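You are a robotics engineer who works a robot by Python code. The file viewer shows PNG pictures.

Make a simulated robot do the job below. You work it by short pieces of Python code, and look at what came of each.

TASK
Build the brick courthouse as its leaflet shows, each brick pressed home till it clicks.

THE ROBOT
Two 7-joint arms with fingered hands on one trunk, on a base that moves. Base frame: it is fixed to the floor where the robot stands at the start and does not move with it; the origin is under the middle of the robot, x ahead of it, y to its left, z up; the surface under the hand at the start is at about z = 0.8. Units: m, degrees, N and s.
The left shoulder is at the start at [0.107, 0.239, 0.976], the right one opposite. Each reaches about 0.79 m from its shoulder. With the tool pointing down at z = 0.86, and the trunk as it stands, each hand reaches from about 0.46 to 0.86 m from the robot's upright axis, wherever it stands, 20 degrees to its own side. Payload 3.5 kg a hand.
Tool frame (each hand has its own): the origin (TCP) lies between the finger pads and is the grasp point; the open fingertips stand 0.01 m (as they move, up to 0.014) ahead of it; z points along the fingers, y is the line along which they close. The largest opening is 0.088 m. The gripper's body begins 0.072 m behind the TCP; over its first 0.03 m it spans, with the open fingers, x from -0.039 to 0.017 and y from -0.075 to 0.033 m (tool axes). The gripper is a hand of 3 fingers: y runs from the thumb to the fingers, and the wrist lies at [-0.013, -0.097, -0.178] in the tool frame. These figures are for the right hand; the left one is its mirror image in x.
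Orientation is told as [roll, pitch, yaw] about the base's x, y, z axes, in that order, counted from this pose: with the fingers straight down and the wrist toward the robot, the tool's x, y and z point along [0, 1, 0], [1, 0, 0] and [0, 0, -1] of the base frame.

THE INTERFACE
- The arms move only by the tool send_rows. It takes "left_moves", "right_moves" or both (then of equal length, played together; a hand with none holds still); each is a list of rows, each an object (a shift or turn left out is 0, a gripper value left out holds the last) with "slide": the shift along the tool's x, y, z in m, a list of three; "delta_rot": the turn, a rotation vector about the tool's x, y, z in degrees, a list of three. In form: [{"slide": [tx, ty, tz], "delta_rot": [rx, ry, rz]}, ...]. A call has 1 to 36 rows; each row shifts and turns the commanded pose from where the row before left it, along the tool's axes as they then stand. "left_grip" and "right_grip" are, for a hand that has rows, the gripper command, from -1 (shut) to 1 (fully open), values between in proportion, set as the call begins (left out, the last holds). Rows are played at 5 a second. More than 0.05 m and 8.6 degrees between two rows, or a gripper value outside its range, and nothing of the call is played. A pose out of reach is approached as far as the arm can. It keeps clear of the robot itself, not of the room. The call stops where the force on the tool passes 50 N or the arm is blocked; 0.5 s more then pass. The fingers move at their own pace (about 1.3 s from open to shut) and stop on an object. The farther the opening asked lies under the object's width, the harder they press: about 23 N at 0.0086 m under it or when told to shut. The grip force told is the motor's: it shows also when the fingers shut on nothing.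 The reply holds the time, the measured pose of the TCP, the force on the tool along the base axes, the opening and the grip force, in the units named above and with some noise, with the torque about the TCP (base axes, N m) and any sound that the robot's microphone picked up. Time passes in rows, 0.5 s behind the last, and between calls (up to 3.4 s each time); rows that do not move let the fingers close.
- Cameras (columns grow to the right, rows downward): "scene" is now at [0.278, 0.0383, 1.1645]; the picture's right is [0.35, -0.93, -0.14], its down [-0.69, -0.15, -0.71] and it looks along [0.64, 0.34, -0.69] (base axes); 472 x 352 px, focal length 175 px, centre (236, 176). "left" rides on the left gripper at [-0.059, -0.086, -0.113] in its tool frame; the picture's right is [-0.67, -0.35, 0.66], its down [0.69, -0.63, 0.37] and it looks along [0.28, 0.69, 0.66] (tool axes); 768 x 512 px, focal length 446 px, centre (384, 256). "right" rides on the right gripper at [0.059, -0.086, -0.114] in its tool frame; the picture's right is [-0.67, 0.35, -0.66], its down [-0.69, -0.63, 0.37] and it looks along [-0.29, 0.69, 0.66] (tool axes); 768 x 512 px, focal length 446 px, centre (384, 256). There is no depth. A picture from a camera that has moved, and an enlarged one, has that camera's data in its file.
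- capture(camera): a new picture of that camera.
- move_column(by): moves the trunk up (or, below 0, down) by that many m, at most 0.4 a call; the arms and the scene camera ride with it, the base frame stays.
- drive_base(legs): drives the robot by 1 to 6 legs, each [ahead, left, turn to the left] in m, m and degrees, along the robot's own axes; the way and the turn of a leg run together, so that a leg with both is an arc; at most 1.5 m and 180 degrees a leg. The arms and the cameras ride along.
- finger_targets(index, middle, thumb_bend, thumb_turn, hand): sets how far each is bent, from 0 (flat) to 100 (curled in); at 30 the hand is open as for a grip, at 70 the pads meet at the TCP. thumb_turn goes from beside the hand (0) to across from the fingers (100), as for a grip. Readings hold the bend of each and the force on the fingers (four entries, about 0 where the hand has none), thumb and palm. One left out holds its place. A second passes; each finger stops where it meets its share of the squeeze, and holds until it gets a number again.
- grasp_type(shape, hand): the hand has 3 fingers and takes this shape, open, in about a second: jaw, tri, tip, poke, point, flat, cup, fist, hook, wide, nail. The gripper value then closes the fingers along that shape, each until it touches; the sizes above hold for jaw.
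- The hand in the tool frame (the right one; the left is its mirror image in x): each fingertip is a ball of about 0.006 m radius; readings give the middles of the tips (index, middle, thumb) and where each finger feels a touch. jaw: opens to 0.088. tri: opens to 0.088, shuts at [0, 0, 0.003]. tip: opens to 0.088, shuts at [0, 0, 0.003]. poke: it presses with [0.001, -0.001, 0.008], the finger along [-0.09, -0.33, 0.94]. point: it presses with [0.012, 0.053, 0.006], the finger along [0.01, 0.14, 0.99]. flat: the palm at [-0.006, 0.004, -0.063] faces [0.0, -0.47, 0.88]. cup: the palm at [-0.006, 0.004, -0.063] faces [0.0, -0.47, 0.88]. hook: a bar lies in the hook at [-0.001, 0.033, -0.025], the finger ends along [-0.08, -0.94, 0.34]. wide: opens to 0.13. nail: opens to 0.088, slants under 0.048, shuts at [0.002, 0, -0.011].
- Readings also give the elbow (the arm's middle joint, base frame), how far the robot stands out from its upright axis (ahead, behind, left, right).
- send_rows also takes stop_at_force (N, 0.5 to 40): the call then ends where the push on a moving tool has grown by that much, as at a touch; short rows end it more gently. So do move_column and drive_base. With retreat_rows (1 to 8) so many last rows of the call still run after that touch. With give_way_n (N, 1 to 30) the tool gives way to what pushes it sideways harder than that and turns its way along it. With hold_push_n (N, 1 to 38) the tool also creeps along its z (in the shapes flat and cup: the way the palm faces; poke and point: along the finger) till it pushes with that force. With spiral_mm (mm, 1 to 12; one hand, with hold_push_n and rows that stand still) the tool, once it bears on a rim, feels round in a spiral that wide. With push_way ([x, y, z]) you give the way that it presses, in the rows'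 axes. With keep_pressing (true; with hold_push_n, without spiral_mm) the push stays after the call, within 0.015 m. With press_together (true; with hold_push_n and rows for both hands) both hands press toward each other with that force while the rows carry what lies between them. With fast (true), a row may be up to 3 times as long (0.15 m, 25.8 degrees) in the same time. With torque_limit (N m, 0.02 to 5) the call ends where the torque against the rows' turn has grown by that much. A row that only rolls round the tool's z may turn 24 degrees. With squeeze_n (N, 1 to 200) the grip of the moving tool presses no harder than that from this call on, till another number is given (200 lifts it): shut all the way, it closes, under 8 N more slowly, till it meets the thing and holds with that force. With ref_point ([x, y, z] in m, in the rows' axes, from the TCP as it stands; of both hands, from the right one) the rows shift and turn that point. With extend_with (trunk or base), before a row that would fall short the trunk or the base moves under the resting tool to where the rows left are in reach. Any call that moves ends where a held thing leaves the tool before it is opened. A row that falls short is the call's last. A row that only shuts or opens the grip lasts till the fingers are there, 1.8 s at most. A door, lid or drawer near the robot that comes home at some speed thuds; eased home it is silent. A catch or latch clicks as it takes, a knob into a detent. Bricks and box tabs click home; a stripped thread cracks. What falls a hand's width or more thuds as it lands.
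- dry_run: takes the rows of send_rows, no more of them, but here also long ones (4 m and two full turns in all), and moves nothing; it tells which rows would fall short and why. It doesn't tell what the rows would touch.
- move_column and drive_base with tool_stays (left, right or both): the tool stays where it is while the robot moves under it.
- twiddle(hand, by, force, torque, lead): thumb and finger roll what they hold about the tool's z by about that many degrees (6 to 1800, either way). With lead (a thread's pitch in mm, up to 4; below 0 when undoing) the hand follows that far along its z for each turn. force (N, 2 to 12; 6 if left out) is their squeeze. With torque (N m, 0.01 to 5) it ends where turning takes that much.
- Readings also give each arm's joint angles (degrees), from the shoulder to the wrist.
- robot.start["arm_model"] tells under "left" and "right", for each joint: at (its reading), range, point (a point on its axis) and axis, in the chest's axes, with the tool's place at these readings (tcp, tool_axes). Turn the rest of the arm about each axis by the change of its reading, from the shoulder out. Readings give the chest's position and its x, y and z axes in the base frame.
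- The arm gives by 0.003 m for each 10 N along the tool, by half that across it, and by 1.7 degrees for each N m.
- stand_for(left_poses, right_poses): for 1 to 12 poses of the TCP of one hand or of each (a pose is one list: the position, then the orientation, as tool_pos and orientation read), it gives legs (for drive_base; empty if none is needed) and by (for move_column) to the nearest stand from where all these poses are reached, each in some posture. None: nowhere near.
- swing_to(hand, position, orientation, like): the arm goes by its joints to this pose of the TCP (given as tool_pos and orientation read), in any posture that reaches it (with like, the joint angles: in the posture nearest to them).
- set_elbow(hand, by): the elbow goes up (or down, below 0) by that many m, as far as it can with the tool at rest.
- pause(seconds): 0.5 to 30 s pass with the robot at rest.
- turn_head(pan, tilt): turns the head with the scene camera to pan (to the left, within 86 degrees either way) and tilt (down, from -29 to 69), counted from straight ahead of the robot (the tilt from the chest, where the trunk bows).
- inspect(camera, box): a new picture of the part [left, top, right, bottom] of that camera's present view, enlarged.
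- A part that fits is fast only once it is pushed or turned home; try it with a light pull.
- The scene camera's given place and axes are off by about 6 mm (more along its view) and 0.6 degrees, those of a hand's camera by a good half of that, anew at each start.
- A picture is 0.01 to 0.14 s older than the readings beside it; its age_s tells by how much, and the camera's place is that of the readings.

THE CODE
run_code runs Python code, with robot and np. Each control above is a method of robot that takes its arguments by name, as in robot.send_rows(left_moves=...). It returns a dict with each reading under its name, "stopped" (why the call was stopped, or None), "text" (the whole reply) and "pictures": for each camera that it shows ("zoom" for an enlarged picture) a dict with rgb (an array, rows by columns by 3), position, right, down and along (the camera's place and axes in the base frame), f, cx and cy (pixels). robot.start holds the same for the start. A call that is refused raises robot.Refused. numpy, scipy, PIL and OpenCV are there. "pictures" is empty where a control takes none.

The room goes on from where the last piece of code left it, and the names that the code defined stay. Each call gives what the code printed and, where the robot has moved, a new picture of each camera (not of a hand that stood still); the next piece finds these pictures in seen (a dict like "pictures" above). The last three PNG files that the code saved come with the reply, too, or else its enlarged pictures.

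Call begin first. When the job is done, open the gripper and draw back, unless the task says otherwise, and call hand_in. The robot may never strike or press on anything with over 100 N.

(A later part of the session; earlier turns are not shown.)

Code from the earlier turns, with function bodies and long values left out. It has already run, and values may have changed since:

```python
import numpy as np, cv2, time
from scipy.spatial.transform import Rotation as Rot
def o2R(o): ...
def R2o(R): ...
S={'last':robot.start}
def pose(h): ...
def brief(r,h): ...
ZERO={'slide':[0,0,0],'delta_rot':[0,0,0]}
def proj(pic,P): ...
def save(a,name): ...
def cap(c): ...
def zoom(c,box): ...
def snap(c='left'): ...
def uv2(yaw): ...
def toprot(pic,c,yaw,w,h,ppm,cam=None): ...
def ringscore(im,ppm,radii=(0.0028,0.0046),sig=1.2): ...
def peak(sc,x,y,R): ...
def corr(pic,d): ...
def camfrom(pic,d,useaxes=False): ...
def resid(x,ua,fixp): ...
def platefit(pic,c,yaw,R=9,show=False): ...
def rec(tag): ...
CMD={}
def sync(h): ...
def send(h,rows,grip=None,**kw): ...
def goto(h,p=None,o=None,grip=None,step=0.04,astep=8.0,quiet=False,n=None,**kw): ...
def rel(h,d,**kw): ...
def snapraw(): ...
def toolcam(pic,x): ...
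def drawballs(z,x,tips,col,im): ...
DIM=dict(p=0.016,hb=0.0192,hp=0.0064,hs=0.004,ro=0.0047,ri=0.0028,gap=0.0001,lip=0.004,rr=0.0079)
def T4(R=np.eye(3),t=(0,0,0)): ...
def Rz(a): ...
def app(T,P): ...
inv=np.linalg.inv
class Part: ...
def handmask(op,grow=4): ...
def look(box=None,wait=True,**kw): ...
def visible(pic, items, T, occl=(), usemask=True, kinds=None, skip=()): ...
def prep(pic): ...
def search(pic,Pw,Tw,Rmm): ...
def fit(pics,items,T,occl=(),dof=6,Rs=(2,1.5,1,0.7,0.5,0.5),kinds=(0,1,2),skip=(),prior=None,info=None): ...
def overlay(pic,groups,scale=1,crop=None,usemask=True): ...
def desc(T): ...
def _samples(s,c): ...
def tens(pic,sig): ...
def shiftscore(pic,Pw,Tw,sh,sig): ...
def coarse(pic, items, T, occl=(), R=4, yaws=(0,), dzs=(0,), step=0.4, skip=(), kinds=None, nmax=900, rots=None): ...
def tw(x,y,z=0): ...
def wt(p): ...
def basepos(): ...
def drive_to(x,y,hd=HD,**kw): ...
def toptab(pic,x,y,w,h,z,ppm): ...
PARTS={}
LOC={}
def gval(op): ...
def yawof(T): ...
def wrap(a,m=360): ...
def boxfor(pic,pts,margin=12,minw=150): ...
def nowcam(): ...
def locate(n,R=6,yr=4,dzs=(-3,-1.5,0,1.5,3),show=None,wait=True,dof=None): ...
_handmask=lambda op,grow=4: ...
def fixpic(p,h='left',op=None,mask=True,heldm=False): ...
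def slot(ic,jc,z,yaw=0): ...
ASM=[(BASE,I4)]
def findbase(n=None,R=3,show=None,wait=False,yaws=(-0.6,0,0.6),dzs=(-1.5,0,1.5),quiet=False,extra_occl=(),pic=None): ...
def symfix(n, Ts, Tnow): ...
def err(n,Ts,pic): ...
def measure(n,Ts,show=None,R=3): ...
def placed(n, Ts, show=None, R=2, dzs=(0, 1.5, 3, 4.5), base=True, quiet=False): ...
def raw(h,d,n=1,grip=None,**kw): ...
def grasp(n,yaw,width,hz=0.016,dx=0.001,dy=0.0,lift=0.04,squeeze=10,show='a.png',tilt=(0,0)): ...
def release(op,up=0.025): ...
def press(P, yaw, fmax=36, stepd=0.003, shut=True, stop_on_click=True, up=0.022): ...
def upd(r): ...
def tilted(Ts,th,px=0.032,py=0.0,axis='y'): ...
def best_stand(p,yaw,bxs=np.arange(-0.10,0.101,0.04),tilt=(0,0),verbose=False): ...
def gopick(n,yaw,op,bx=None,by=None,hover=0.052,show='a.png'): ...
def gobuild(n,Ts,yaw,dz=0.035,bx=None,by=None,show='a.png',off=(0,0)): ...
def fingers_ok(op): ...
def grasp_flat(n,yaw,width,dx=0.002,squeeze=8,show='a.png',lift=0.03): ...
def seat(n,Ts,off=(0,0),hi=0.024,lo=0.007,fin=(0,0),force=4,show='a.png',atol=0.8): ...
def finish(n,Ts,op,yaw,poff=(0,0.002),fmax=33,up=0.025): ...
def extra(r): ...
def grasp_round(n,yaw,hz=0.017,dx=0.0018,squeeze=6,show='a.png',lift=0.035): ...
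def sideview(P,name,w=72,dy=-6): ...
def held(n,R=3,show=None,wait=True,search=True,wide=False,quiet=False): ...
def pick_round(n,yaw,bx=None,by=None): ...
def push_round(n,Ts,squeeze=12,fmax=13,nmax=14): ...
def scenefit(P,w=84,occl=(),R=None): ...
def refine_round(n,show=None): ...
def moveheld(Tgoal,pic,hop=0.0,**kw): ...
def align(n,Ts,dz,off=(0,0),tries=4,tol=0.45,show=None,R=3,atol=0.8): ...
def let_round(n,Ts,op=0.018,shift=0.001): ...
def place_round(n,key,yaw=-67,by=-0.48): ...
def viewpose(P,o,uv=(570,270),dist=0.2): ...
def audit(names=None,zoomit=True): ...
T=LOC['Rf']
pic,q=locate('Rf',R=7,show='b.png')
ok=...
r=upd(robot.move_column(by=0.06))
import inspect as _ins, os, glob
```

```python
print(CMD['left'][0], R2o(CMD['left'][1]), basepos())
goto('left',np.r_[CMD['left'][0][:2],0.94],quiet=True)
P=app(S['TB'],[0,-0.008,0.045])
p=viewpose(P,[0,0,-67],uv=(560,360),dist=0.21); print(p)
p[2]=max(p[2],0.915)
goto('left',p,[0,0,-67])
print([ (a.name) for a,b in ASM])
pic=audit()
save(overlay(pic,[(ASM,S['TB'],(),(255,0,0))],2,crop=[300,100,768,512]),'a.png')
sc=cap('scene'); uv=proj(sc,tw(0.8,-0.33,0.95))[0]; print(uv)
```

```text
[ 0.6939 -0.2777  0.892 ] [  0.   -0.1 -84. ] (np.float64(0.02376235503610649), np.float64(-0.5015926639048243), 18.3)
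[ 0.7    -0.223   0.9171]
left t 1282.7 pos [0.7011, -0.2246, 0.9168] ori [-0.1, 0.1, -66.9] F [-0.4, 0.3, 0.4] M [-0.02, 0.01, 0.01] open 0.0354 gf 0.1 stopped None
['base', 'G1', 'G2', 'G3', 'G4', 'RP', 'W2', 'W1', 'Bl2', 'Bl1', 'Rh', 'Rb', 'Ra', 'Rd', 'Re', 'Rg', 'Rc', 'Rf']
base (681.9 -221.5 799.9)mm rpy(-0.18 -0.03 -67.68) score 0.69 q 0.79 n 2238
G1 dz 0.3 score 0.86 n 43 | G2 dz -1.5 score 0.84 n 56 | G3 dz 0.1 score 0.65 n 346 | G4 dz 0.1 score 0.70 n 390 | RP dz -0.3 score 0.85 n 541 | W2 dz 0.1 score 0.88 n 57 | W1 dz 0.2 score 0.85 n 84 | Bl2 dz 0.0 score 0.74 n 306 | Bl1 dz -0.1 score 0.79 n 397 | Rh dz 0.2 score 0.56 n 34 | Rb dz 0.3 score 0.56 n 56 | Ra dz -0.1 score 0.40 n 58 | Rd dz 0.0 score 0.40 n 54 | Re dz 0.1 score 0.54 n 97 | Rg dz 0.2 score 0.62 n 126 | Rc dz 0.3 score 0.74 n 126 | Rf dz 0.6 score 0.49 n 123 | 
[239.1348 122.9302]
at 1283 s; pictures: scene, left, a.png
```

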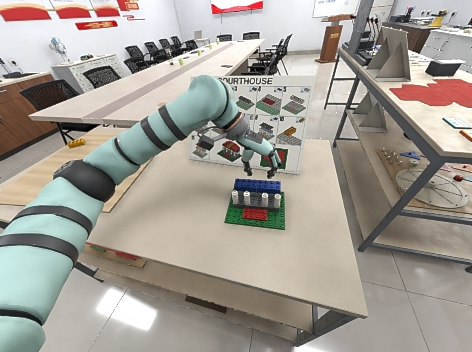

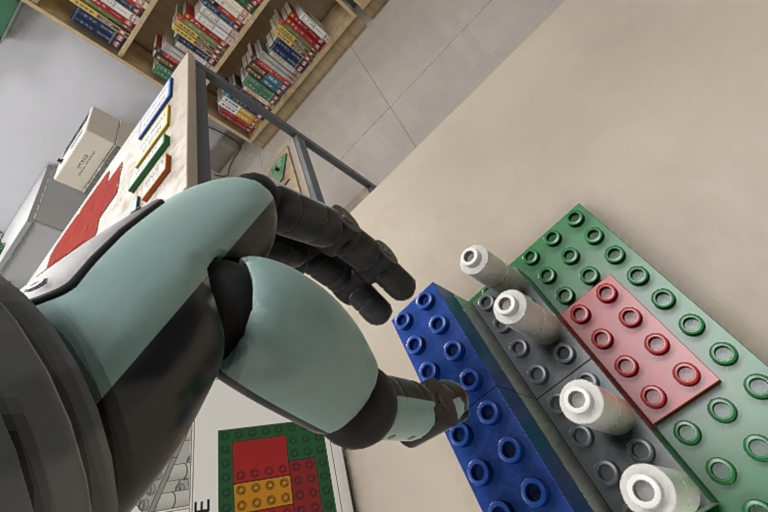

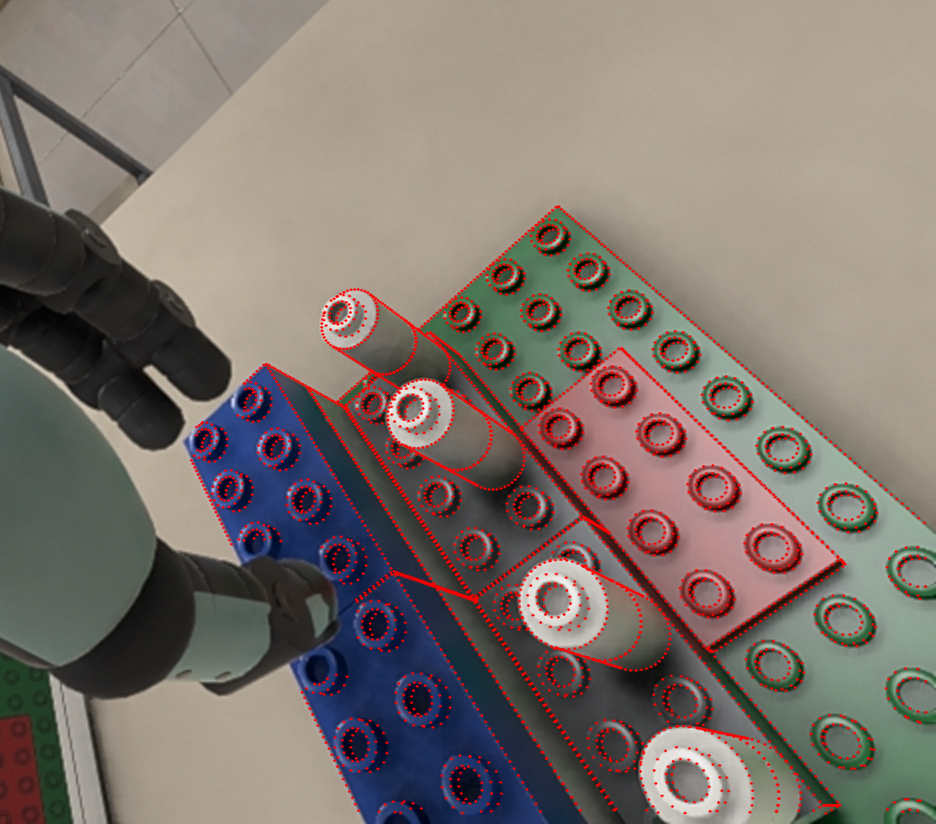

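```python
goto('left',np.r_[CMD['left'][0][:2],0.96],quiet=True)
b=basepos()
goto('left',tw(b[0]+0.50,b[1]+0.42,0.96),[0,0,10],grip=gval(0.073))
sc=cap('scene'); z=zoom('scene',[185,70,320,180]); save(cv2.resize(z['rgb'],None,fx=2,fy=2,interpolation=cv2.INTER_CUBIC),'a.png')
z=zoom('scene',[190,128,255,175]); save(cv2.resize(z['rgb'],None,fx=2,fy=2,interpolation=cv2.INTER_CUBIC),'b.png')
z=zoom('scene',[245,128,310,178]); save(cv2.resize(z['rgb'],None,fx=2,fy=2,interpolation=cv2.INTER_CUBIC),'c.png')
```

```text
left t 1287.2 pos [0.5223, 0.0839, 0.9617] ori [0.4, -0.1, 10.2] F [-0.8, 1.0, 0.4] M [0.0, -0.06, 0.02] open 0.0729 gf 0.2 stopped None
at 1287 s; pictures: scene, left, a.png, b.png, c.png
```

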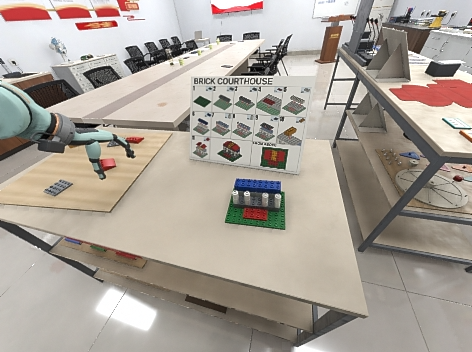

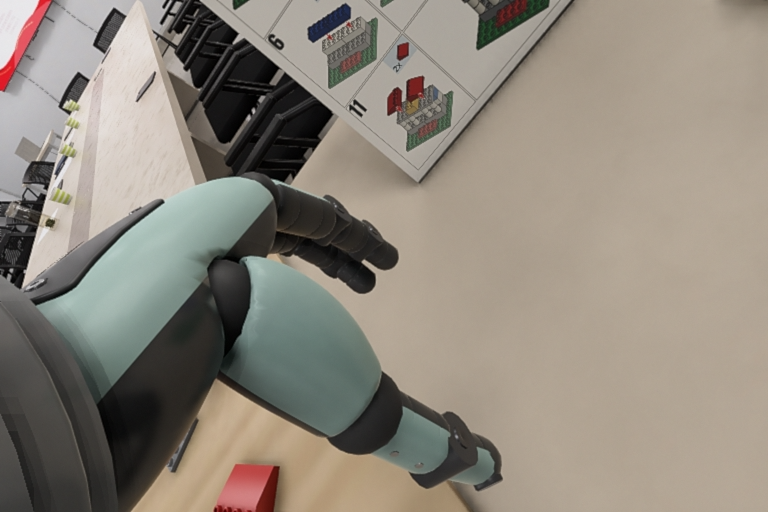

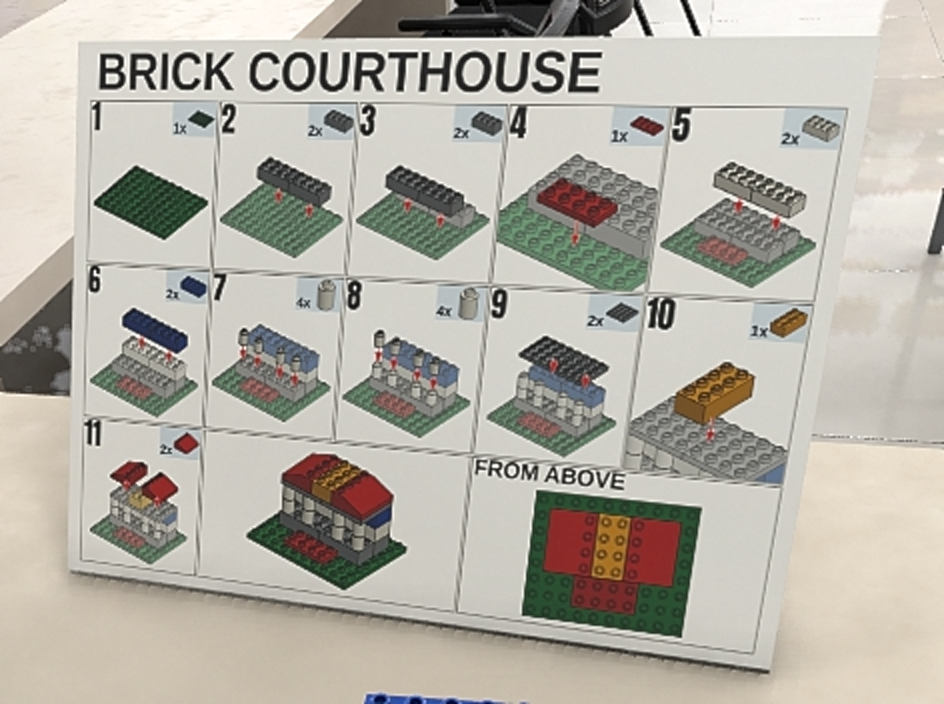

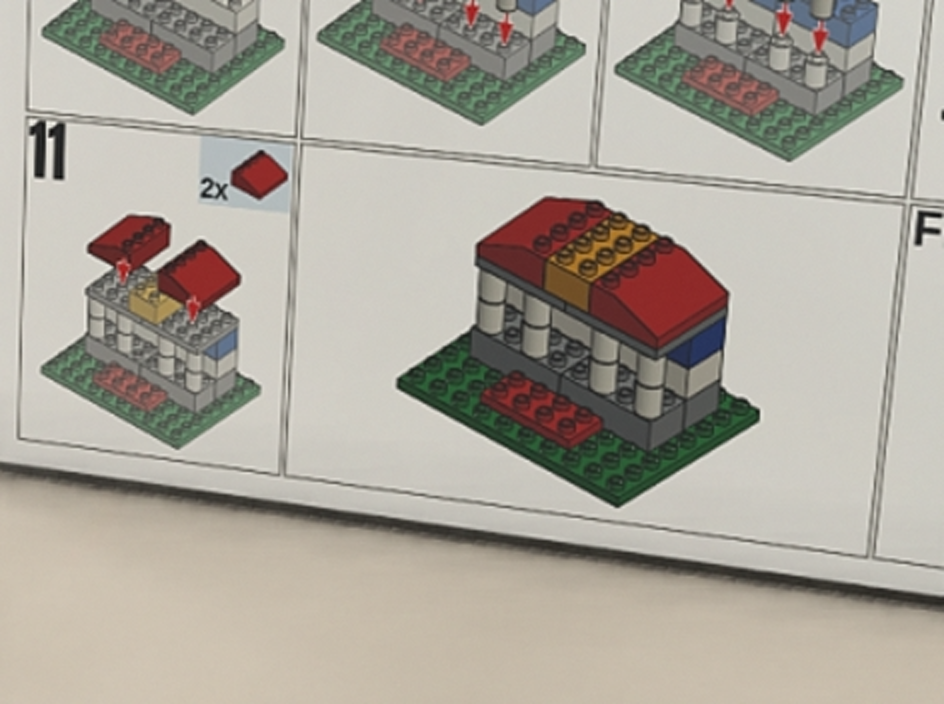

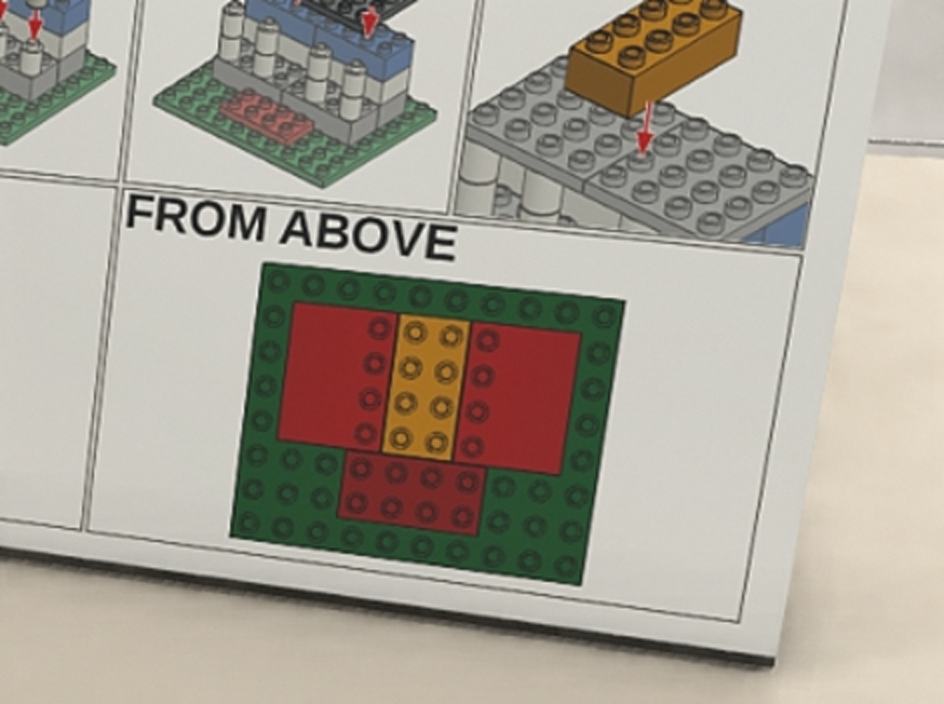

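```python
print(PARTS['P1'].kind,PARTS['P1'].nx,PARTS['P1'].ny)
pic,q=gopick('P1',10.3,0.074,hover=0.04)
print(fingers_ok(0.074), S['last']['left_fingertips'])
```

```text
plate 4 4
[(38, np.float64(-0.06), np.float64(0.36), array([104.,  26., -73.,  89.,  81., -98., 110.])), (38, np.float64(-0.1), np.float64(0.28), array([ 98.,  37., -69.,  92.,  79., -94.,  98.])), (36, np.float64(-0.02), np.float64(0.36), array([ 107.,   28.,  -77.,   98.,   85., -101.,  120.]))]
base at [-0.055  0.359 18.4  ] None []
left t 1298.2 pos [0.4115, 0.4269, 0.8491] ori [0.5, 0.0, 10.4] F [-0.7, -0.6, -0.8] M [-0.03, 0.07, 0.0] open 0.0738 gf 0.1 stopped None
[102.7, 24.9, -67.6, 89.4, 83.0, -105.1, 109.6] [0.1722, 0.6722, 1.0064]
P1 at (409.5 426.6 807.3)mm rpy(0.00 0.00 -79.62) score 0.60 q 0.94
True [[-0.0047, 0.0434, 0.0027], [0.0099, 0.0439, 0.0026], [0.0002, -0.0438, 0.0031]]
at 1299 s; pictures: scene, right, left, a.png
```

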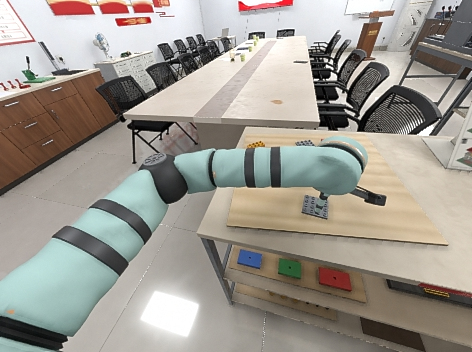

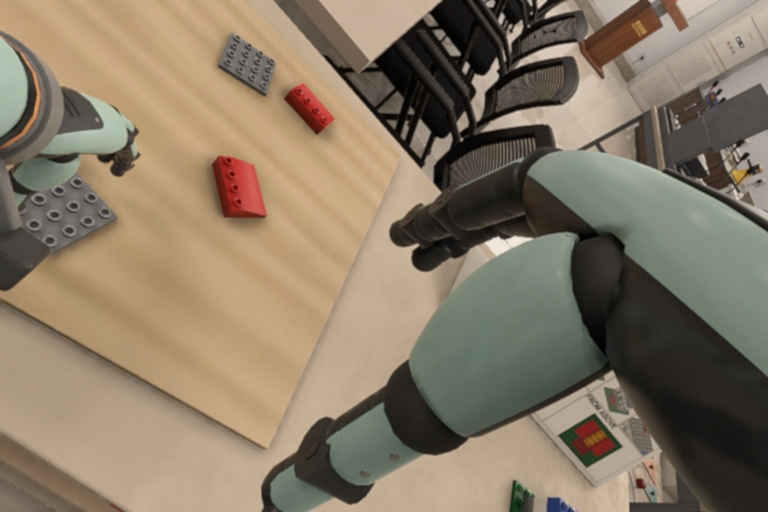

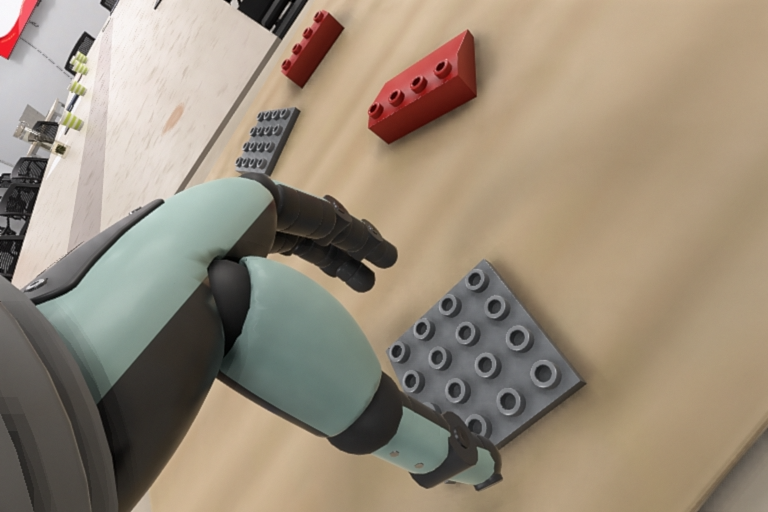

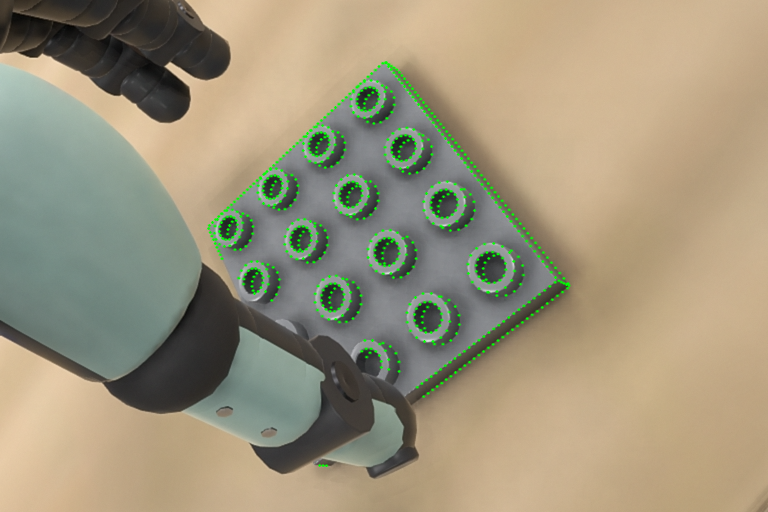

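```python
grasp_flat('P1',10.4,0.064,dx=0.002,squeeze=8,lift=0.015)
print(S['last']['left_opening'],S['last']['left_finger forces'],S['last']['left_fingertips'])
```

```text
12.5 -0.2; 11.5 -0.0; 10.5 0.5; 9.5 1.0; left t 1308.2 pos [0.4101, 0.4263, 0.8191] ori [0.3, 0.0, 10.5] F [1.0, -0.3, 3.2] M [0.0, 0.03, -0.04] open 0.0609 gf 5.4 stopped None
[[-0.0054, 0.0339, 0.0027], [0.0089, 0.0348, 0.0034], [0.0, -0.0353, 0.0025]] [4.1, 1.3, 0.1, 0.0, 5.3, 0.1] [[-0.0053, 0.0319, 0.0053], [0.0089, 0.0316, 0.0047], [0.0, -0.0327, 0.0052]]
P1 held (-3.3 0.6 -14.9)mm rpy(8.69 8.47 -90.78) score 0.25 q 0.38 n 770
0.04 [4.7, 2.2, 0.0, 0.0, 7.7, 0.0] [[-0.005, 0.024, 0.0029], [0.0093, 0.0267, 0.0029], [-0.0008, -0.0272, 0.0026]]
at 1310 s; pictures: scene, left, 2126_zoom.png, 2127_zoom.png
```

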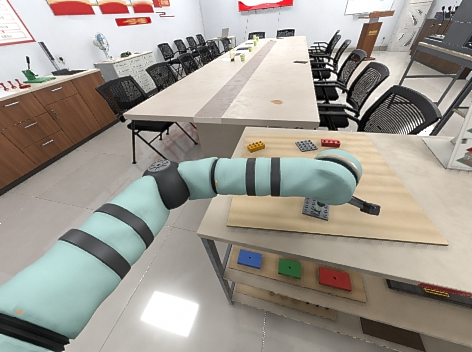

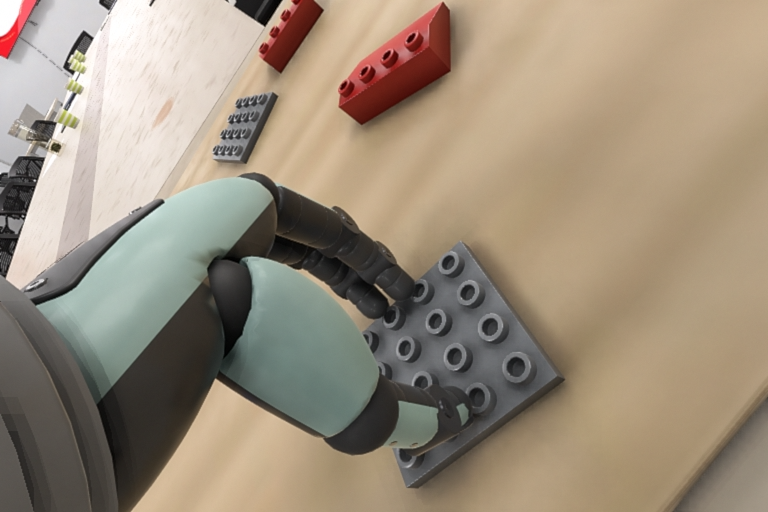

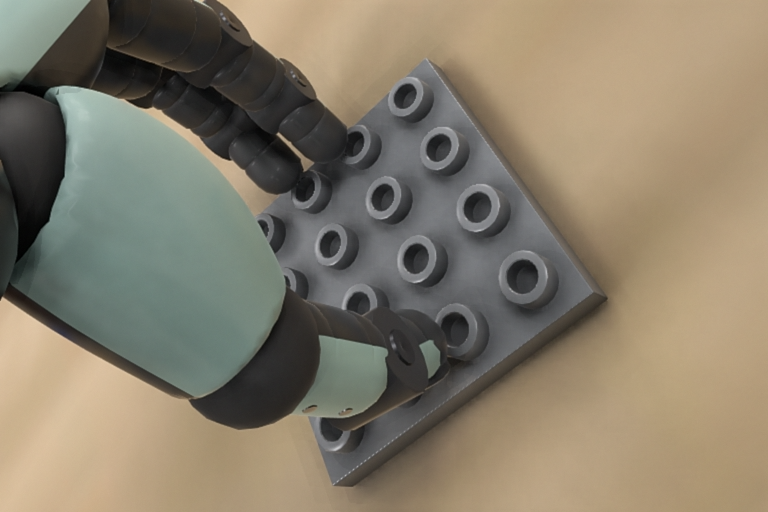

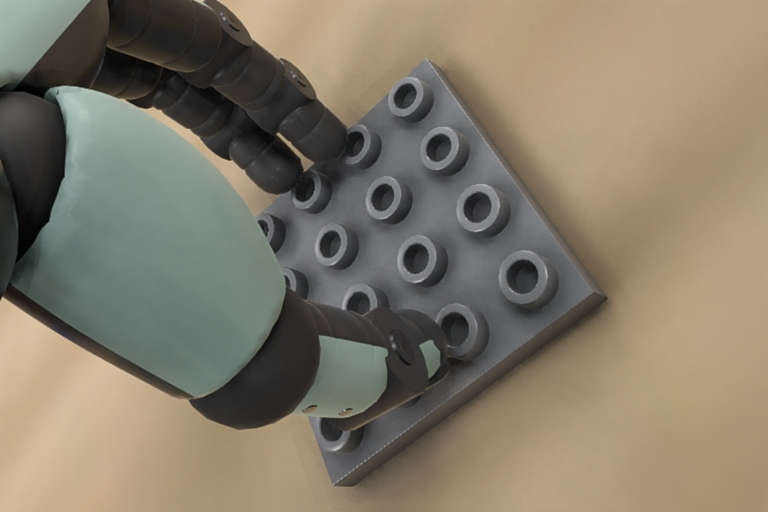

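```python
r=send('left',[ZERO]*3,gval(0.055)); rel('left',[0,0,0.022],step=0.008,quiet=True); r=send('left',[ZERO]*3,gval(0.076))
print(fingers_ok(0.076))
pic,q=locate('P1',show='a.png')
T=LOC['P1']; R=o2R([0,0,wrap(yawof(T),90)]); p=T[:3,3]-R[:,0]*0.002
if q>0.8:
    goto('left',p+[0,0,0.03],R,quiet=True); goto('left',p+[0,0,0.0135],R,step=0.008,quiet=True)
    r=upd(robot.pause(seconds=1.0)); F0=np.array(r['left_mean force']); print(F0)
    for k in range(10):
        raw('left',[0,0,-0.001]); r=upd(robot.pause(seconds=0.5)); F=np.array(r['left_mean force'])-F0
        print(round((CMD['left'][0][2]-T[2,3])*1000,1),round((r['left_tool_pos'][2]-T[2,3])*1000,1),F.round(1),r['left_finger forces'],r.get('left_touch'),r['left_fingertips'])
        if F[2]>3.5: break
    z=zoom('left',[330,220,600,400]); save(z['rgb'],'b.png')
    z=zoom('left',[370,370,580,510]); save(z['rgb'],'c.png')
```

```text
True
P1 at (406.8 424.0 807.1)mm rpy(0.00 0.00 -80.89) score 0.46 q 0.93
[0.02 0.06 0.2 ]
12.5 13.6 [ 0.2 -0.2 -0.4] [0.0, 0.1, 0.0, 0.0, 0.1, 0.0] None [[-0.0049, 0.0434, 0.0028], [0.0088, 0.0437, 0.0029], [0.0004, -0.0446, 0.0026]]
11.5 12.9 [-0.3 -0.  -0.4] [0.1, 0.0, 0.1, 0.1, 0.0, 0.0] None [[-0.0049, 0.0434, 0.0028], [0.0088, 0.0437, 0.0029], [0.0004, -0.0446, 0.0026]]
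10.5 12.4 [-0.3  0.2 -0.4] [0.0, 0.0, 0.1, 0.0, 0.0, 0.1] None [[-0.0049, 0.0434, 0.0028], [0.0088, 0.0437, 0.0029], [0.0004, -0.0446, 0.0026]]
9.5 10.0 [ 0.5 -0.4  0.1] [0.0, 0.5, 0.1, 0.1, 0.0, 0.0] [None, [0.0067, 0.0454, 0.0093], None] [[-0.0049, 0.0434, 0.0028], [0.0088, 0.0437, 0.0029], [0.0004, -0.0446, 0.0026]]
8.5 10.3 [-0.5 -0.7  2.5] [0.0, 2.5, 0.1, 0.1, 0.0, 0.0] [None, [0.0083, 0.0461, 0.01], None] [[-0.0049, 0.0434, 0.0028], [0.0091, 0.0436, 0.0036], [0.0004, -0.0446, 0.0026]]
7.5 10.1 [-1.  -1.   3.4] [0.1, 3.7, 0.0, 0.1, 0.0, 0.0] [None, [0.008, 0.045, 0.0102], None] [[-0.0049, 0.0434, 0.0028], [0.0095, 0.0442, 0.0037], [0.0004, -0.0446, 0.0026]]
6.5 9.3 [-1.2 -0.3  5.7] [0.0, 5.4, 0.0, 0.0, 0.2, 0.0] [None, [0.0074, 0.0442, 0.0094], None] [[-0.0049, 0.0434, 0.0028], [0.0086, 0.0431, 0.0036], [0.0004, -0.0446, 0.0026]]
at 1323 s; pictures: scene, left, a.png, b.png, c.png
```

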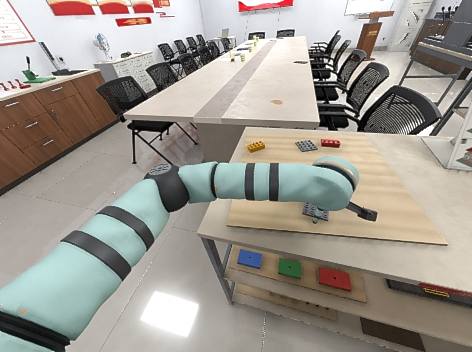

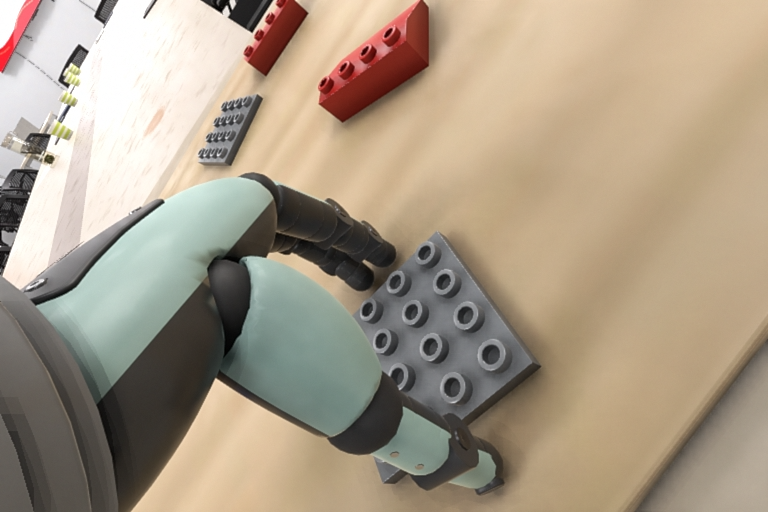

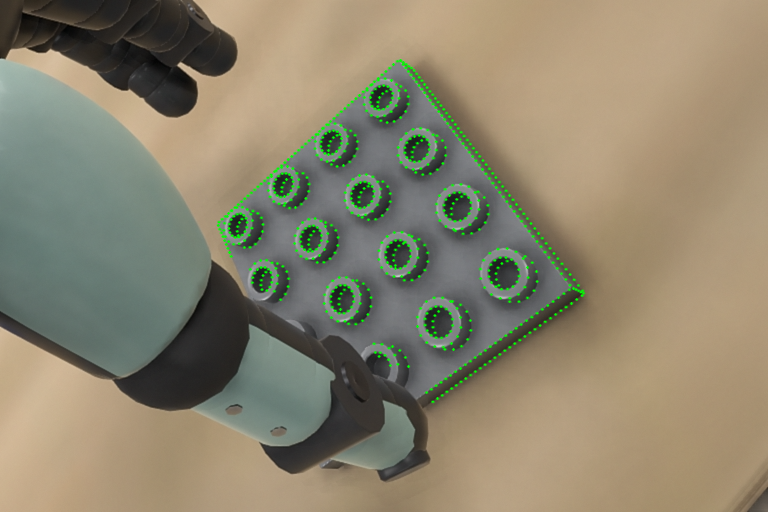

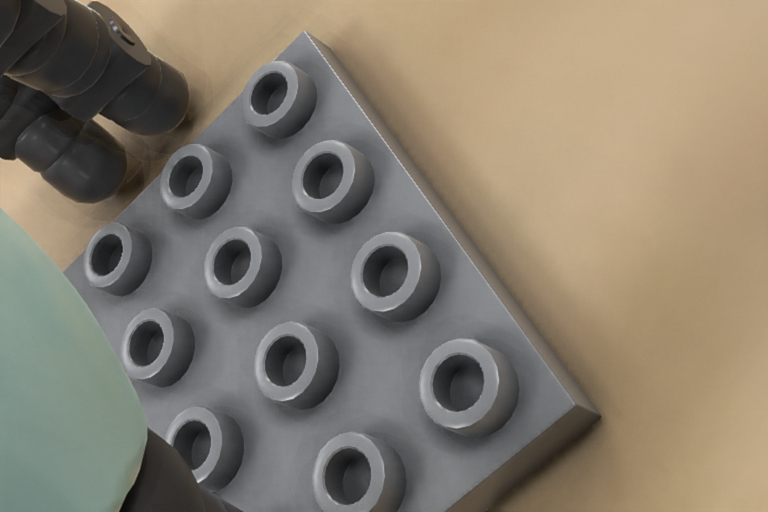

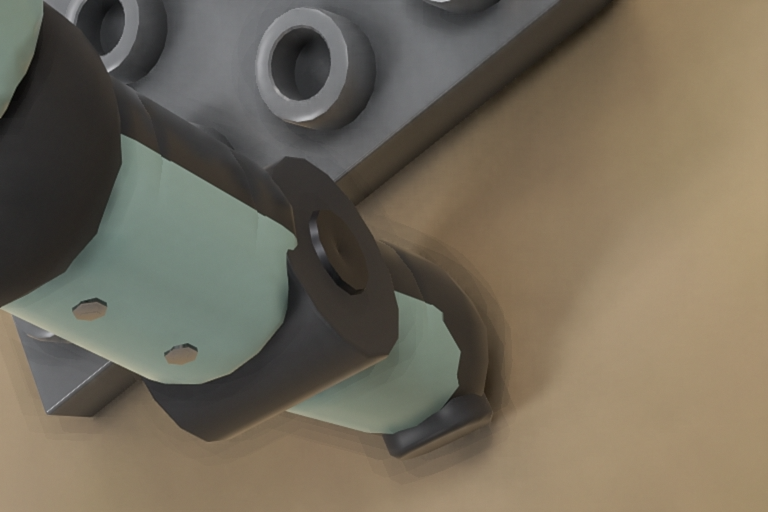

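```python
raw('left',[0,0,0.005]); r=send('left',[ZERO]*3,gval(0.070))
def rotrow(rx=0,ry=0,rz=0,about=(0,0,0)):
    Rr=Rot.from_rotvec(np.radians([rx,ry,rz])).as_matrix(); a=np.array(about,float)
    return {'slide':[float(x) for x in a-Rr@a],'delta_rot':[float(rx),float(ry),float(rz)]}
send('left',[rotrow(-0.8,1.5,0,(0.009,0.04,0.009))])
T=LOC['P1']
r=upd(robot.pause(seconds=1.0)); F0=np.array(r['left_mean force']); print(F0,r['left_opening'],r['left_orientation'])
for k in range(8):
    raw('left',[0,0,-0.001]); r=upd(robot.pause(seconds=0.5)); F=np.array(r['left_mean force'])-F0
    print(round((CMD['left'][0][2]-T[2,3])*1000,1),round((r['left_tool_pos'][2]-T[2,3])*1000,1),F.round(1),r['left_finger forces'],r.get('left_touch'),r['left_fingertips'])
    if F[2]>3.0: break
z=zoom('left',[330,200,630,500]); save(z['rgb'],'b.png')
```

```text
[0.04 0.17 0.33] 0.0697 [1.3, -0.9, 9.1]
9.7 11.4 [-0.1 -0.5 -0.5] [0.1, 0.0, 0.0, 0.1, 0.1, 0.0] None [[-0.0047, 0.0409, 0.0039], [0.0093, 0.0409, 0.0037], [-0.0002, -0.041, 0.0022]]
8.7 11.4 [0.  0.1 1.7] [0.0, 1.3, 0.0, 0.0, 1.0, 0.0] [None, [0.0055, 0.0419, 0.0103], [-0.0024, -0.0457, 0.0098]] [[-0.0047, 0.0409, 0.0039], [0.0099, 0.0411, 0.0032], [-0.0002, -0.041, 0.0022]]
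7.7 10.3 [-1.7 -0.5  5.3] [0.9, 0.0, 0.0, 0.0, 6.0, 0.1] [[-0.0063, 0.0343, 0.0058], None, [-0.0017, -0.0432, 0.0095]] [[-0.0056, 0.0366, 0.0042], [0.0083, 0.0371, 0.004], [-0.0002, -0.0389, 0.0029]]
at 1330 s; pictures: scene, left, b.png
```

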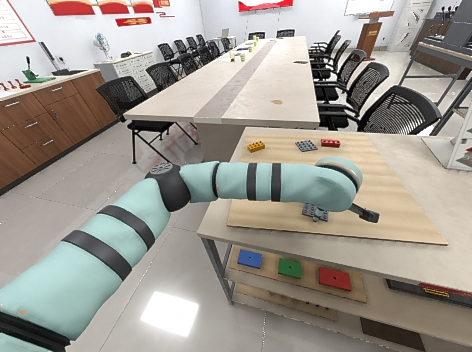

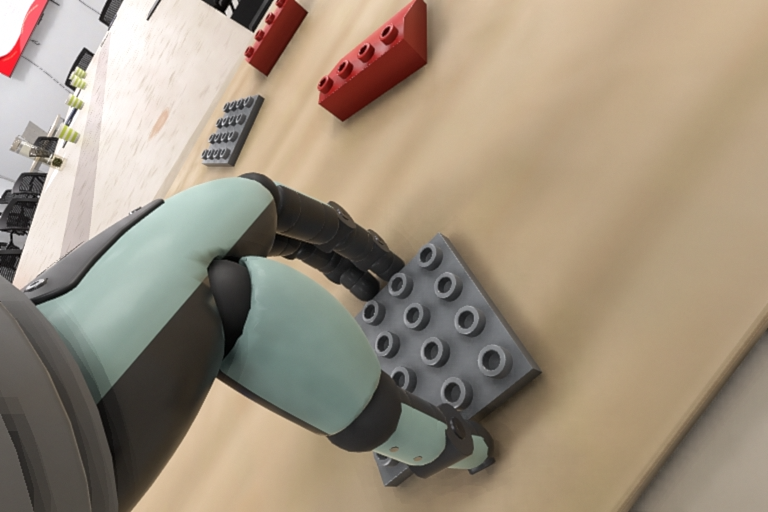

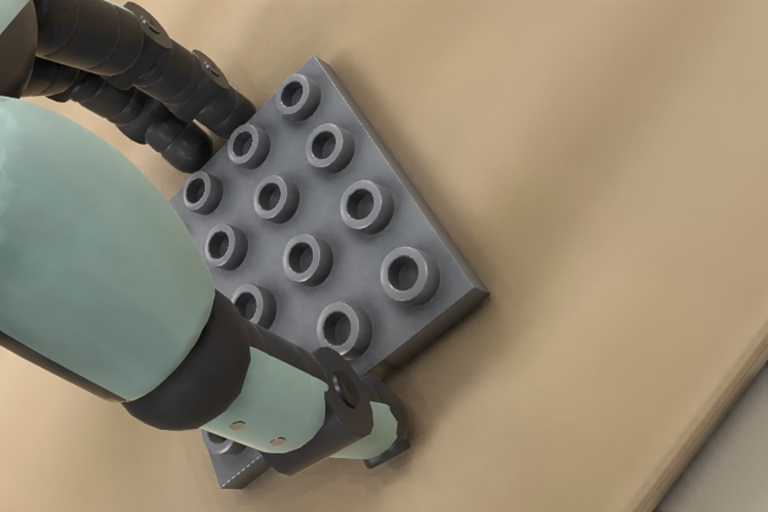

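```python
r=send('left',[ZERO]*3,gval(0.058),squeeze_n=5); r=upd(robot.pause(seconds=0.5))
print(r['left_opening'],r['left_mean force'],r['left_finger forces'],r.get('left_touch'),r['left_fingertips'],r['left_tool_pos'])
z=zoom('left',[330,200,630,500]); save(z['rgb'],'b.png')
```

```text
0.0614 [-1.18, -0.09, 4.8] [2.5, 1.5, 0.1, 0.0, 6.0, 0.1] [[-0.0058, 0.0314, 0.0057], [0.0077, 0.0328, 0.0071], [-0.0008, -0.0391, 0.0062]] [[-0.0045, 0.0357, 0.0035], [0.009, 0.0354, 0.003], [0.0009, -0.0372, 0.003]] [0.4066, 0.4229, 0.8172]
at 1331 s; pictures: scene, left, b.png
```

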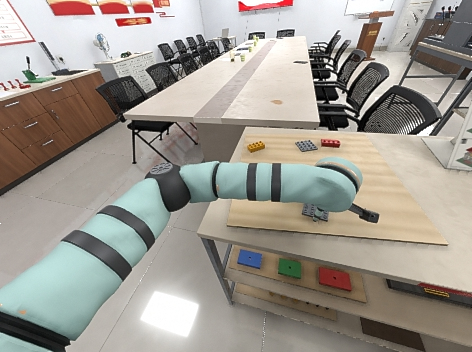

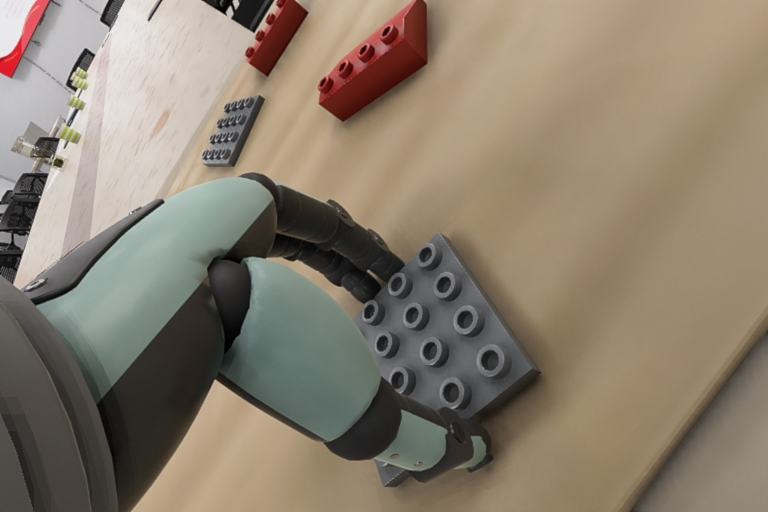

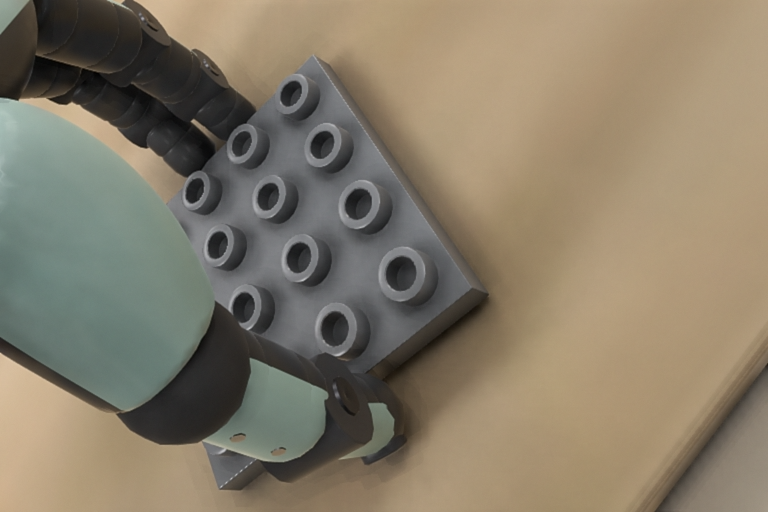

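```python
S['H']=inv(T4(pose('left')[1],CMD['left'][0]+[0,0,0.002]))@LOC['P1']
for k in range(4):
    raw('left',[0,0,0.0015]); r=upd(robot.pause(seconds=0.5))
    print(r['left_opening'],r['left_mean force'],r['left_finger forces'],r.get('left_touch'),r['left_fingertips'])
pic,q=held('P1',show='a.png')
print(desc(pic['Tt']@S['H']))
```

```text
0.0612 [-0.8, 0.01, 2.33] [2.0, 1.0, 0.0, 0.0, 5.0, 0.1] [[-0.0046, 0.03, 0.0042], [0.0094, 0.0303, 0.0046], [-0.0012, -0.037, 0.0054]] [[-0.0045, 0.0357, 0.0035], [0.009, 0.0354, 0.003], [0.0012, -0.0371, 0.0031]]
0.063 [0.29, 0.29, -0.3] [2.7, 1.6, 0.0, 0.0, 4.4, 0.0] [[-0.005, 0.0306, 0.0039], [0.0087, 0.0309, 0.0036], [0.0, -0.0329, 0.0023]] [[-0.0045, 0.0357, 0.0035], [0.009, 0.0343, 0.0024], [0.0003, -0.0376, 0.0031]]
0.0617 [-0.15, -0.02, 0.51] [2.6, 1.7, 0.1, 0.1, 4.4, 0.0] [[-0.0054, 0.0315, 0.003], [0.0091, 0.0313, 0.0039], [0.0005, -0.0326, 0.0036]] [[-0.0045, 0.0357, 0.0035], [0.009, 0.0343, 0.0024], [0.0012, -0.0384, 0.0034]]
0.0614 [-0.02, 0.1, -0.26] [2.9, 1.4, 0.1, 0.1, 4.4, 0.1] [[-0.0047, 0.0308, 0.0026], [0.009, 0.0312, 0.0051], [0.0008, -0.033, 0.0037]] [[-0.0045, 0.0357, 0.0035], [0.009, 0.0343, 0.0024], [0.0021, -0.0372, 0.0032]]
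P1 held (-1.6 1.5 -9.6)mm rpy(-1.38 -8.21 -90.85) score 0.35 q 0.92 n 675
(405.2 423.3 811.3)mm rpy(-0.51 -6.78 -81.90)
at 1336 s; pictures: scene, left, a.png
```

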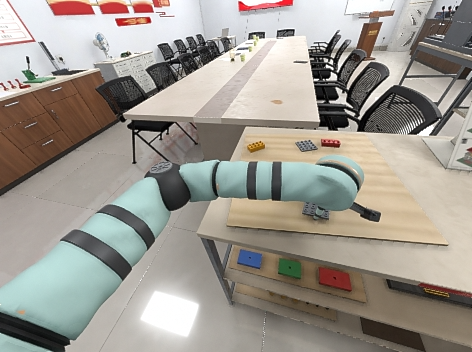

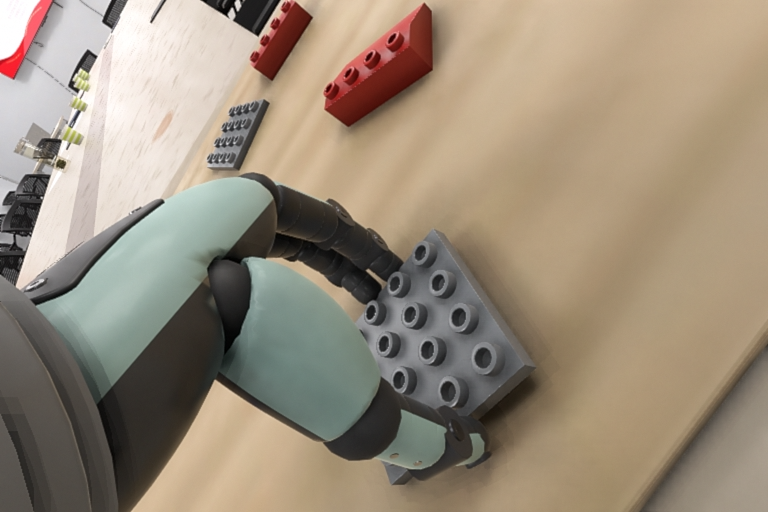

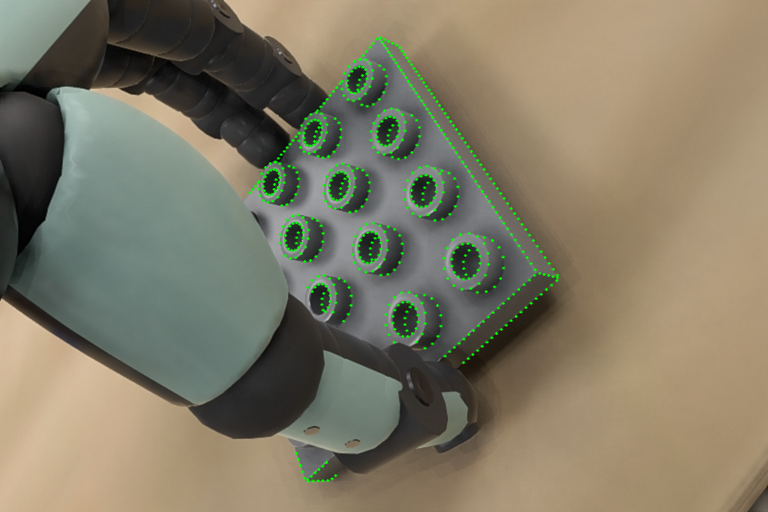

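```python
for k in range(3):
    raw('left',[0,0,0.002]); pic,q=held('P1',show='a.png'); r=S['last']
    print(desc(pic['Tt']@S['H']),r['left_opening'],r['left_finger forces'],r.get('left_touch'),r['left_fingertips'])
```

```text
P1 held (-1.7 1.4 -9.6)mm rpy(-1.44 -8.67 -90.84) score 0.52 q 0.91 n 676
(405.2 423.2 813.3)mm rpy(-0.57 -7.21 -81.86) 0.0599 [2.8, 1.5, 0.0, 0.0, 4.4, 0.0] [[-0.005, 0.0306, 0.0025], [0.0093, 0.0307, 0.0052], [0.0, -0.0335, 0.0031]] [[-0.0045, 0.0357, 0.0035], [0.009, 0.0343, 0.0024], [-0.0001, -0.0375, 0.0025]]
P1 held (-1.6 1.5 -9.6)mm rpy(-1.41 -8.75 -90.84) score 0.51 q 0.92 n 676
(405.2 423.2 815.2)mm rpy(-0.58 -7.25 -81.90) 0.0599 [2.9, 1.5, 0.1, 0.1, 4.5, 0.0] [[-0.0052, 0.0308, 0.0031], [0.0078, 0.0304, 0.0053], [-0.0004, -0.0333, 0.0032]] [[-0.0045, 0.0357, 0.0035], [0.009, 0.0343, 0.0024], [-0.0001, -0.0375, 0.0025]]
P1 held (-1.6 1.5 -9.7)mm rpy(-1.41 -8.84 -90.83) score 0.51 q 0.91 n 676
(405.3 423.2 817.2)mm rpy(-0.51 -7.34 -81.89) 0.0599 [2.9, 1.4, 0.0, 0.0, 4.4, 0.0] [[-0.0048, 0.0309, 0.0027], [0.0088, 0.0297, 0.0056], [0.0, -0.0329, 0.0026]] [[-0.0045, 0.0357, 0.0035], [0.009, 0.0343, 0.0024], [-0.0001, -0.0375, 0.0025]]
at 1339 s; pictures: scene, left, a.png
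```

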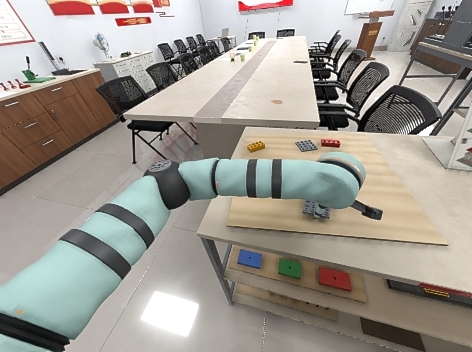

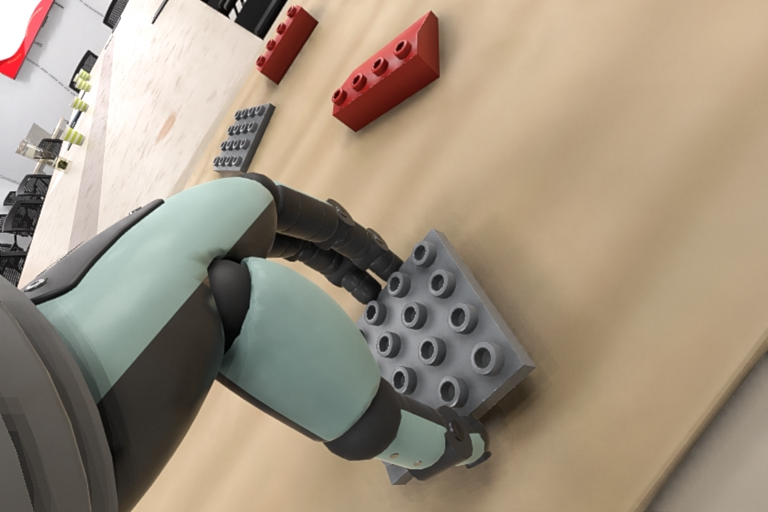

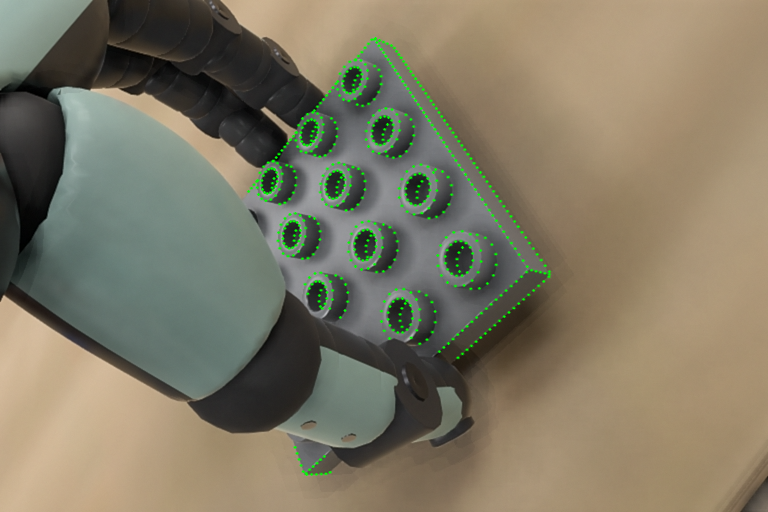

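```python
for k in range(4):
    upd(robot.pause(seconds=6)); pic,q=held('P1',show='a.png',wait=False); r=S['last']
    print(r['left_opening'],r['left_finger forces'],r.get('left_touch'),r['left_fingertips'])
```

```text
P1 held (-5.5 -3.2 -11.9)mm rpy(-2.90 -0.94 -93.81) score 0.40 q 0.38 n 715
0.0587 [0.0, 0.0, 0.1, 0.0, 0.0, 0.1] [[-0.0048, 0.0309, 0.0027], [0.0088, 0.0297, 0.0056], [0.0, -0.0329, 0.0026]] [[-0.0046, 0.0338, 0.0044], [0.009, 0.0343, 0.0024], [-0.0001, -0.0348, 0.0034]]
P1 held (0.9 -0.3 -19.9)mm rpy(-0.72 -1.48 -94.38) score 0.33 q 0.96 n 735
0.0587 [0.0, 0.0, 0.0, 0.0, 0.1, 0.0] [[-0.0048, 0.0309, 0.0027], [0.0088, 0.0297, 0.0056], [0.0, -0.0329, 0.0026]] [[-0.0046, 0.0338, 0.0044], [0.009, 0.0343, 0.0024], [-0.0001, -0.0348, 0.0034]]
P1 held (0.8 -0.3 -19.9)mm rpy(-0.75 -1.48 -94.37) score 0.57 q 0.95 n 736
0.0587 [0.1, 0.0, 0.0, 0.0, 0.1, 0.0] [[-0.0048, 0.0309, 0.0027], [0.0088, 0.0297, 0.0056], [0.0, -0.0329, 0.0026]] [[-0.0046, 0.0338, 0.0044], [0.009, 0.0343, 0.0024], [-0.0001, -0.0348, 0.0034]]
P1 held (0.8 -0.3 -19.9)mm rpy(-0.73 -1.47 -94.38) score 0.58 q 0.95 n 735
0.0587 [0.0, 0.0, 0.1, 0.0, 0.1, 0.0] [[-0.0048, 0.0309, 0.0027], [0.0088, 0.0297, 0.0056], [0.0, -0.0329, 0.0026]] [[-0.0046, 0.0338, 0.0044], [0.009, 0.0343, 0.0024], [-0.0001, -0.0348, 0.0034]]
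at 1363 s; pictures: scene, a.png
```

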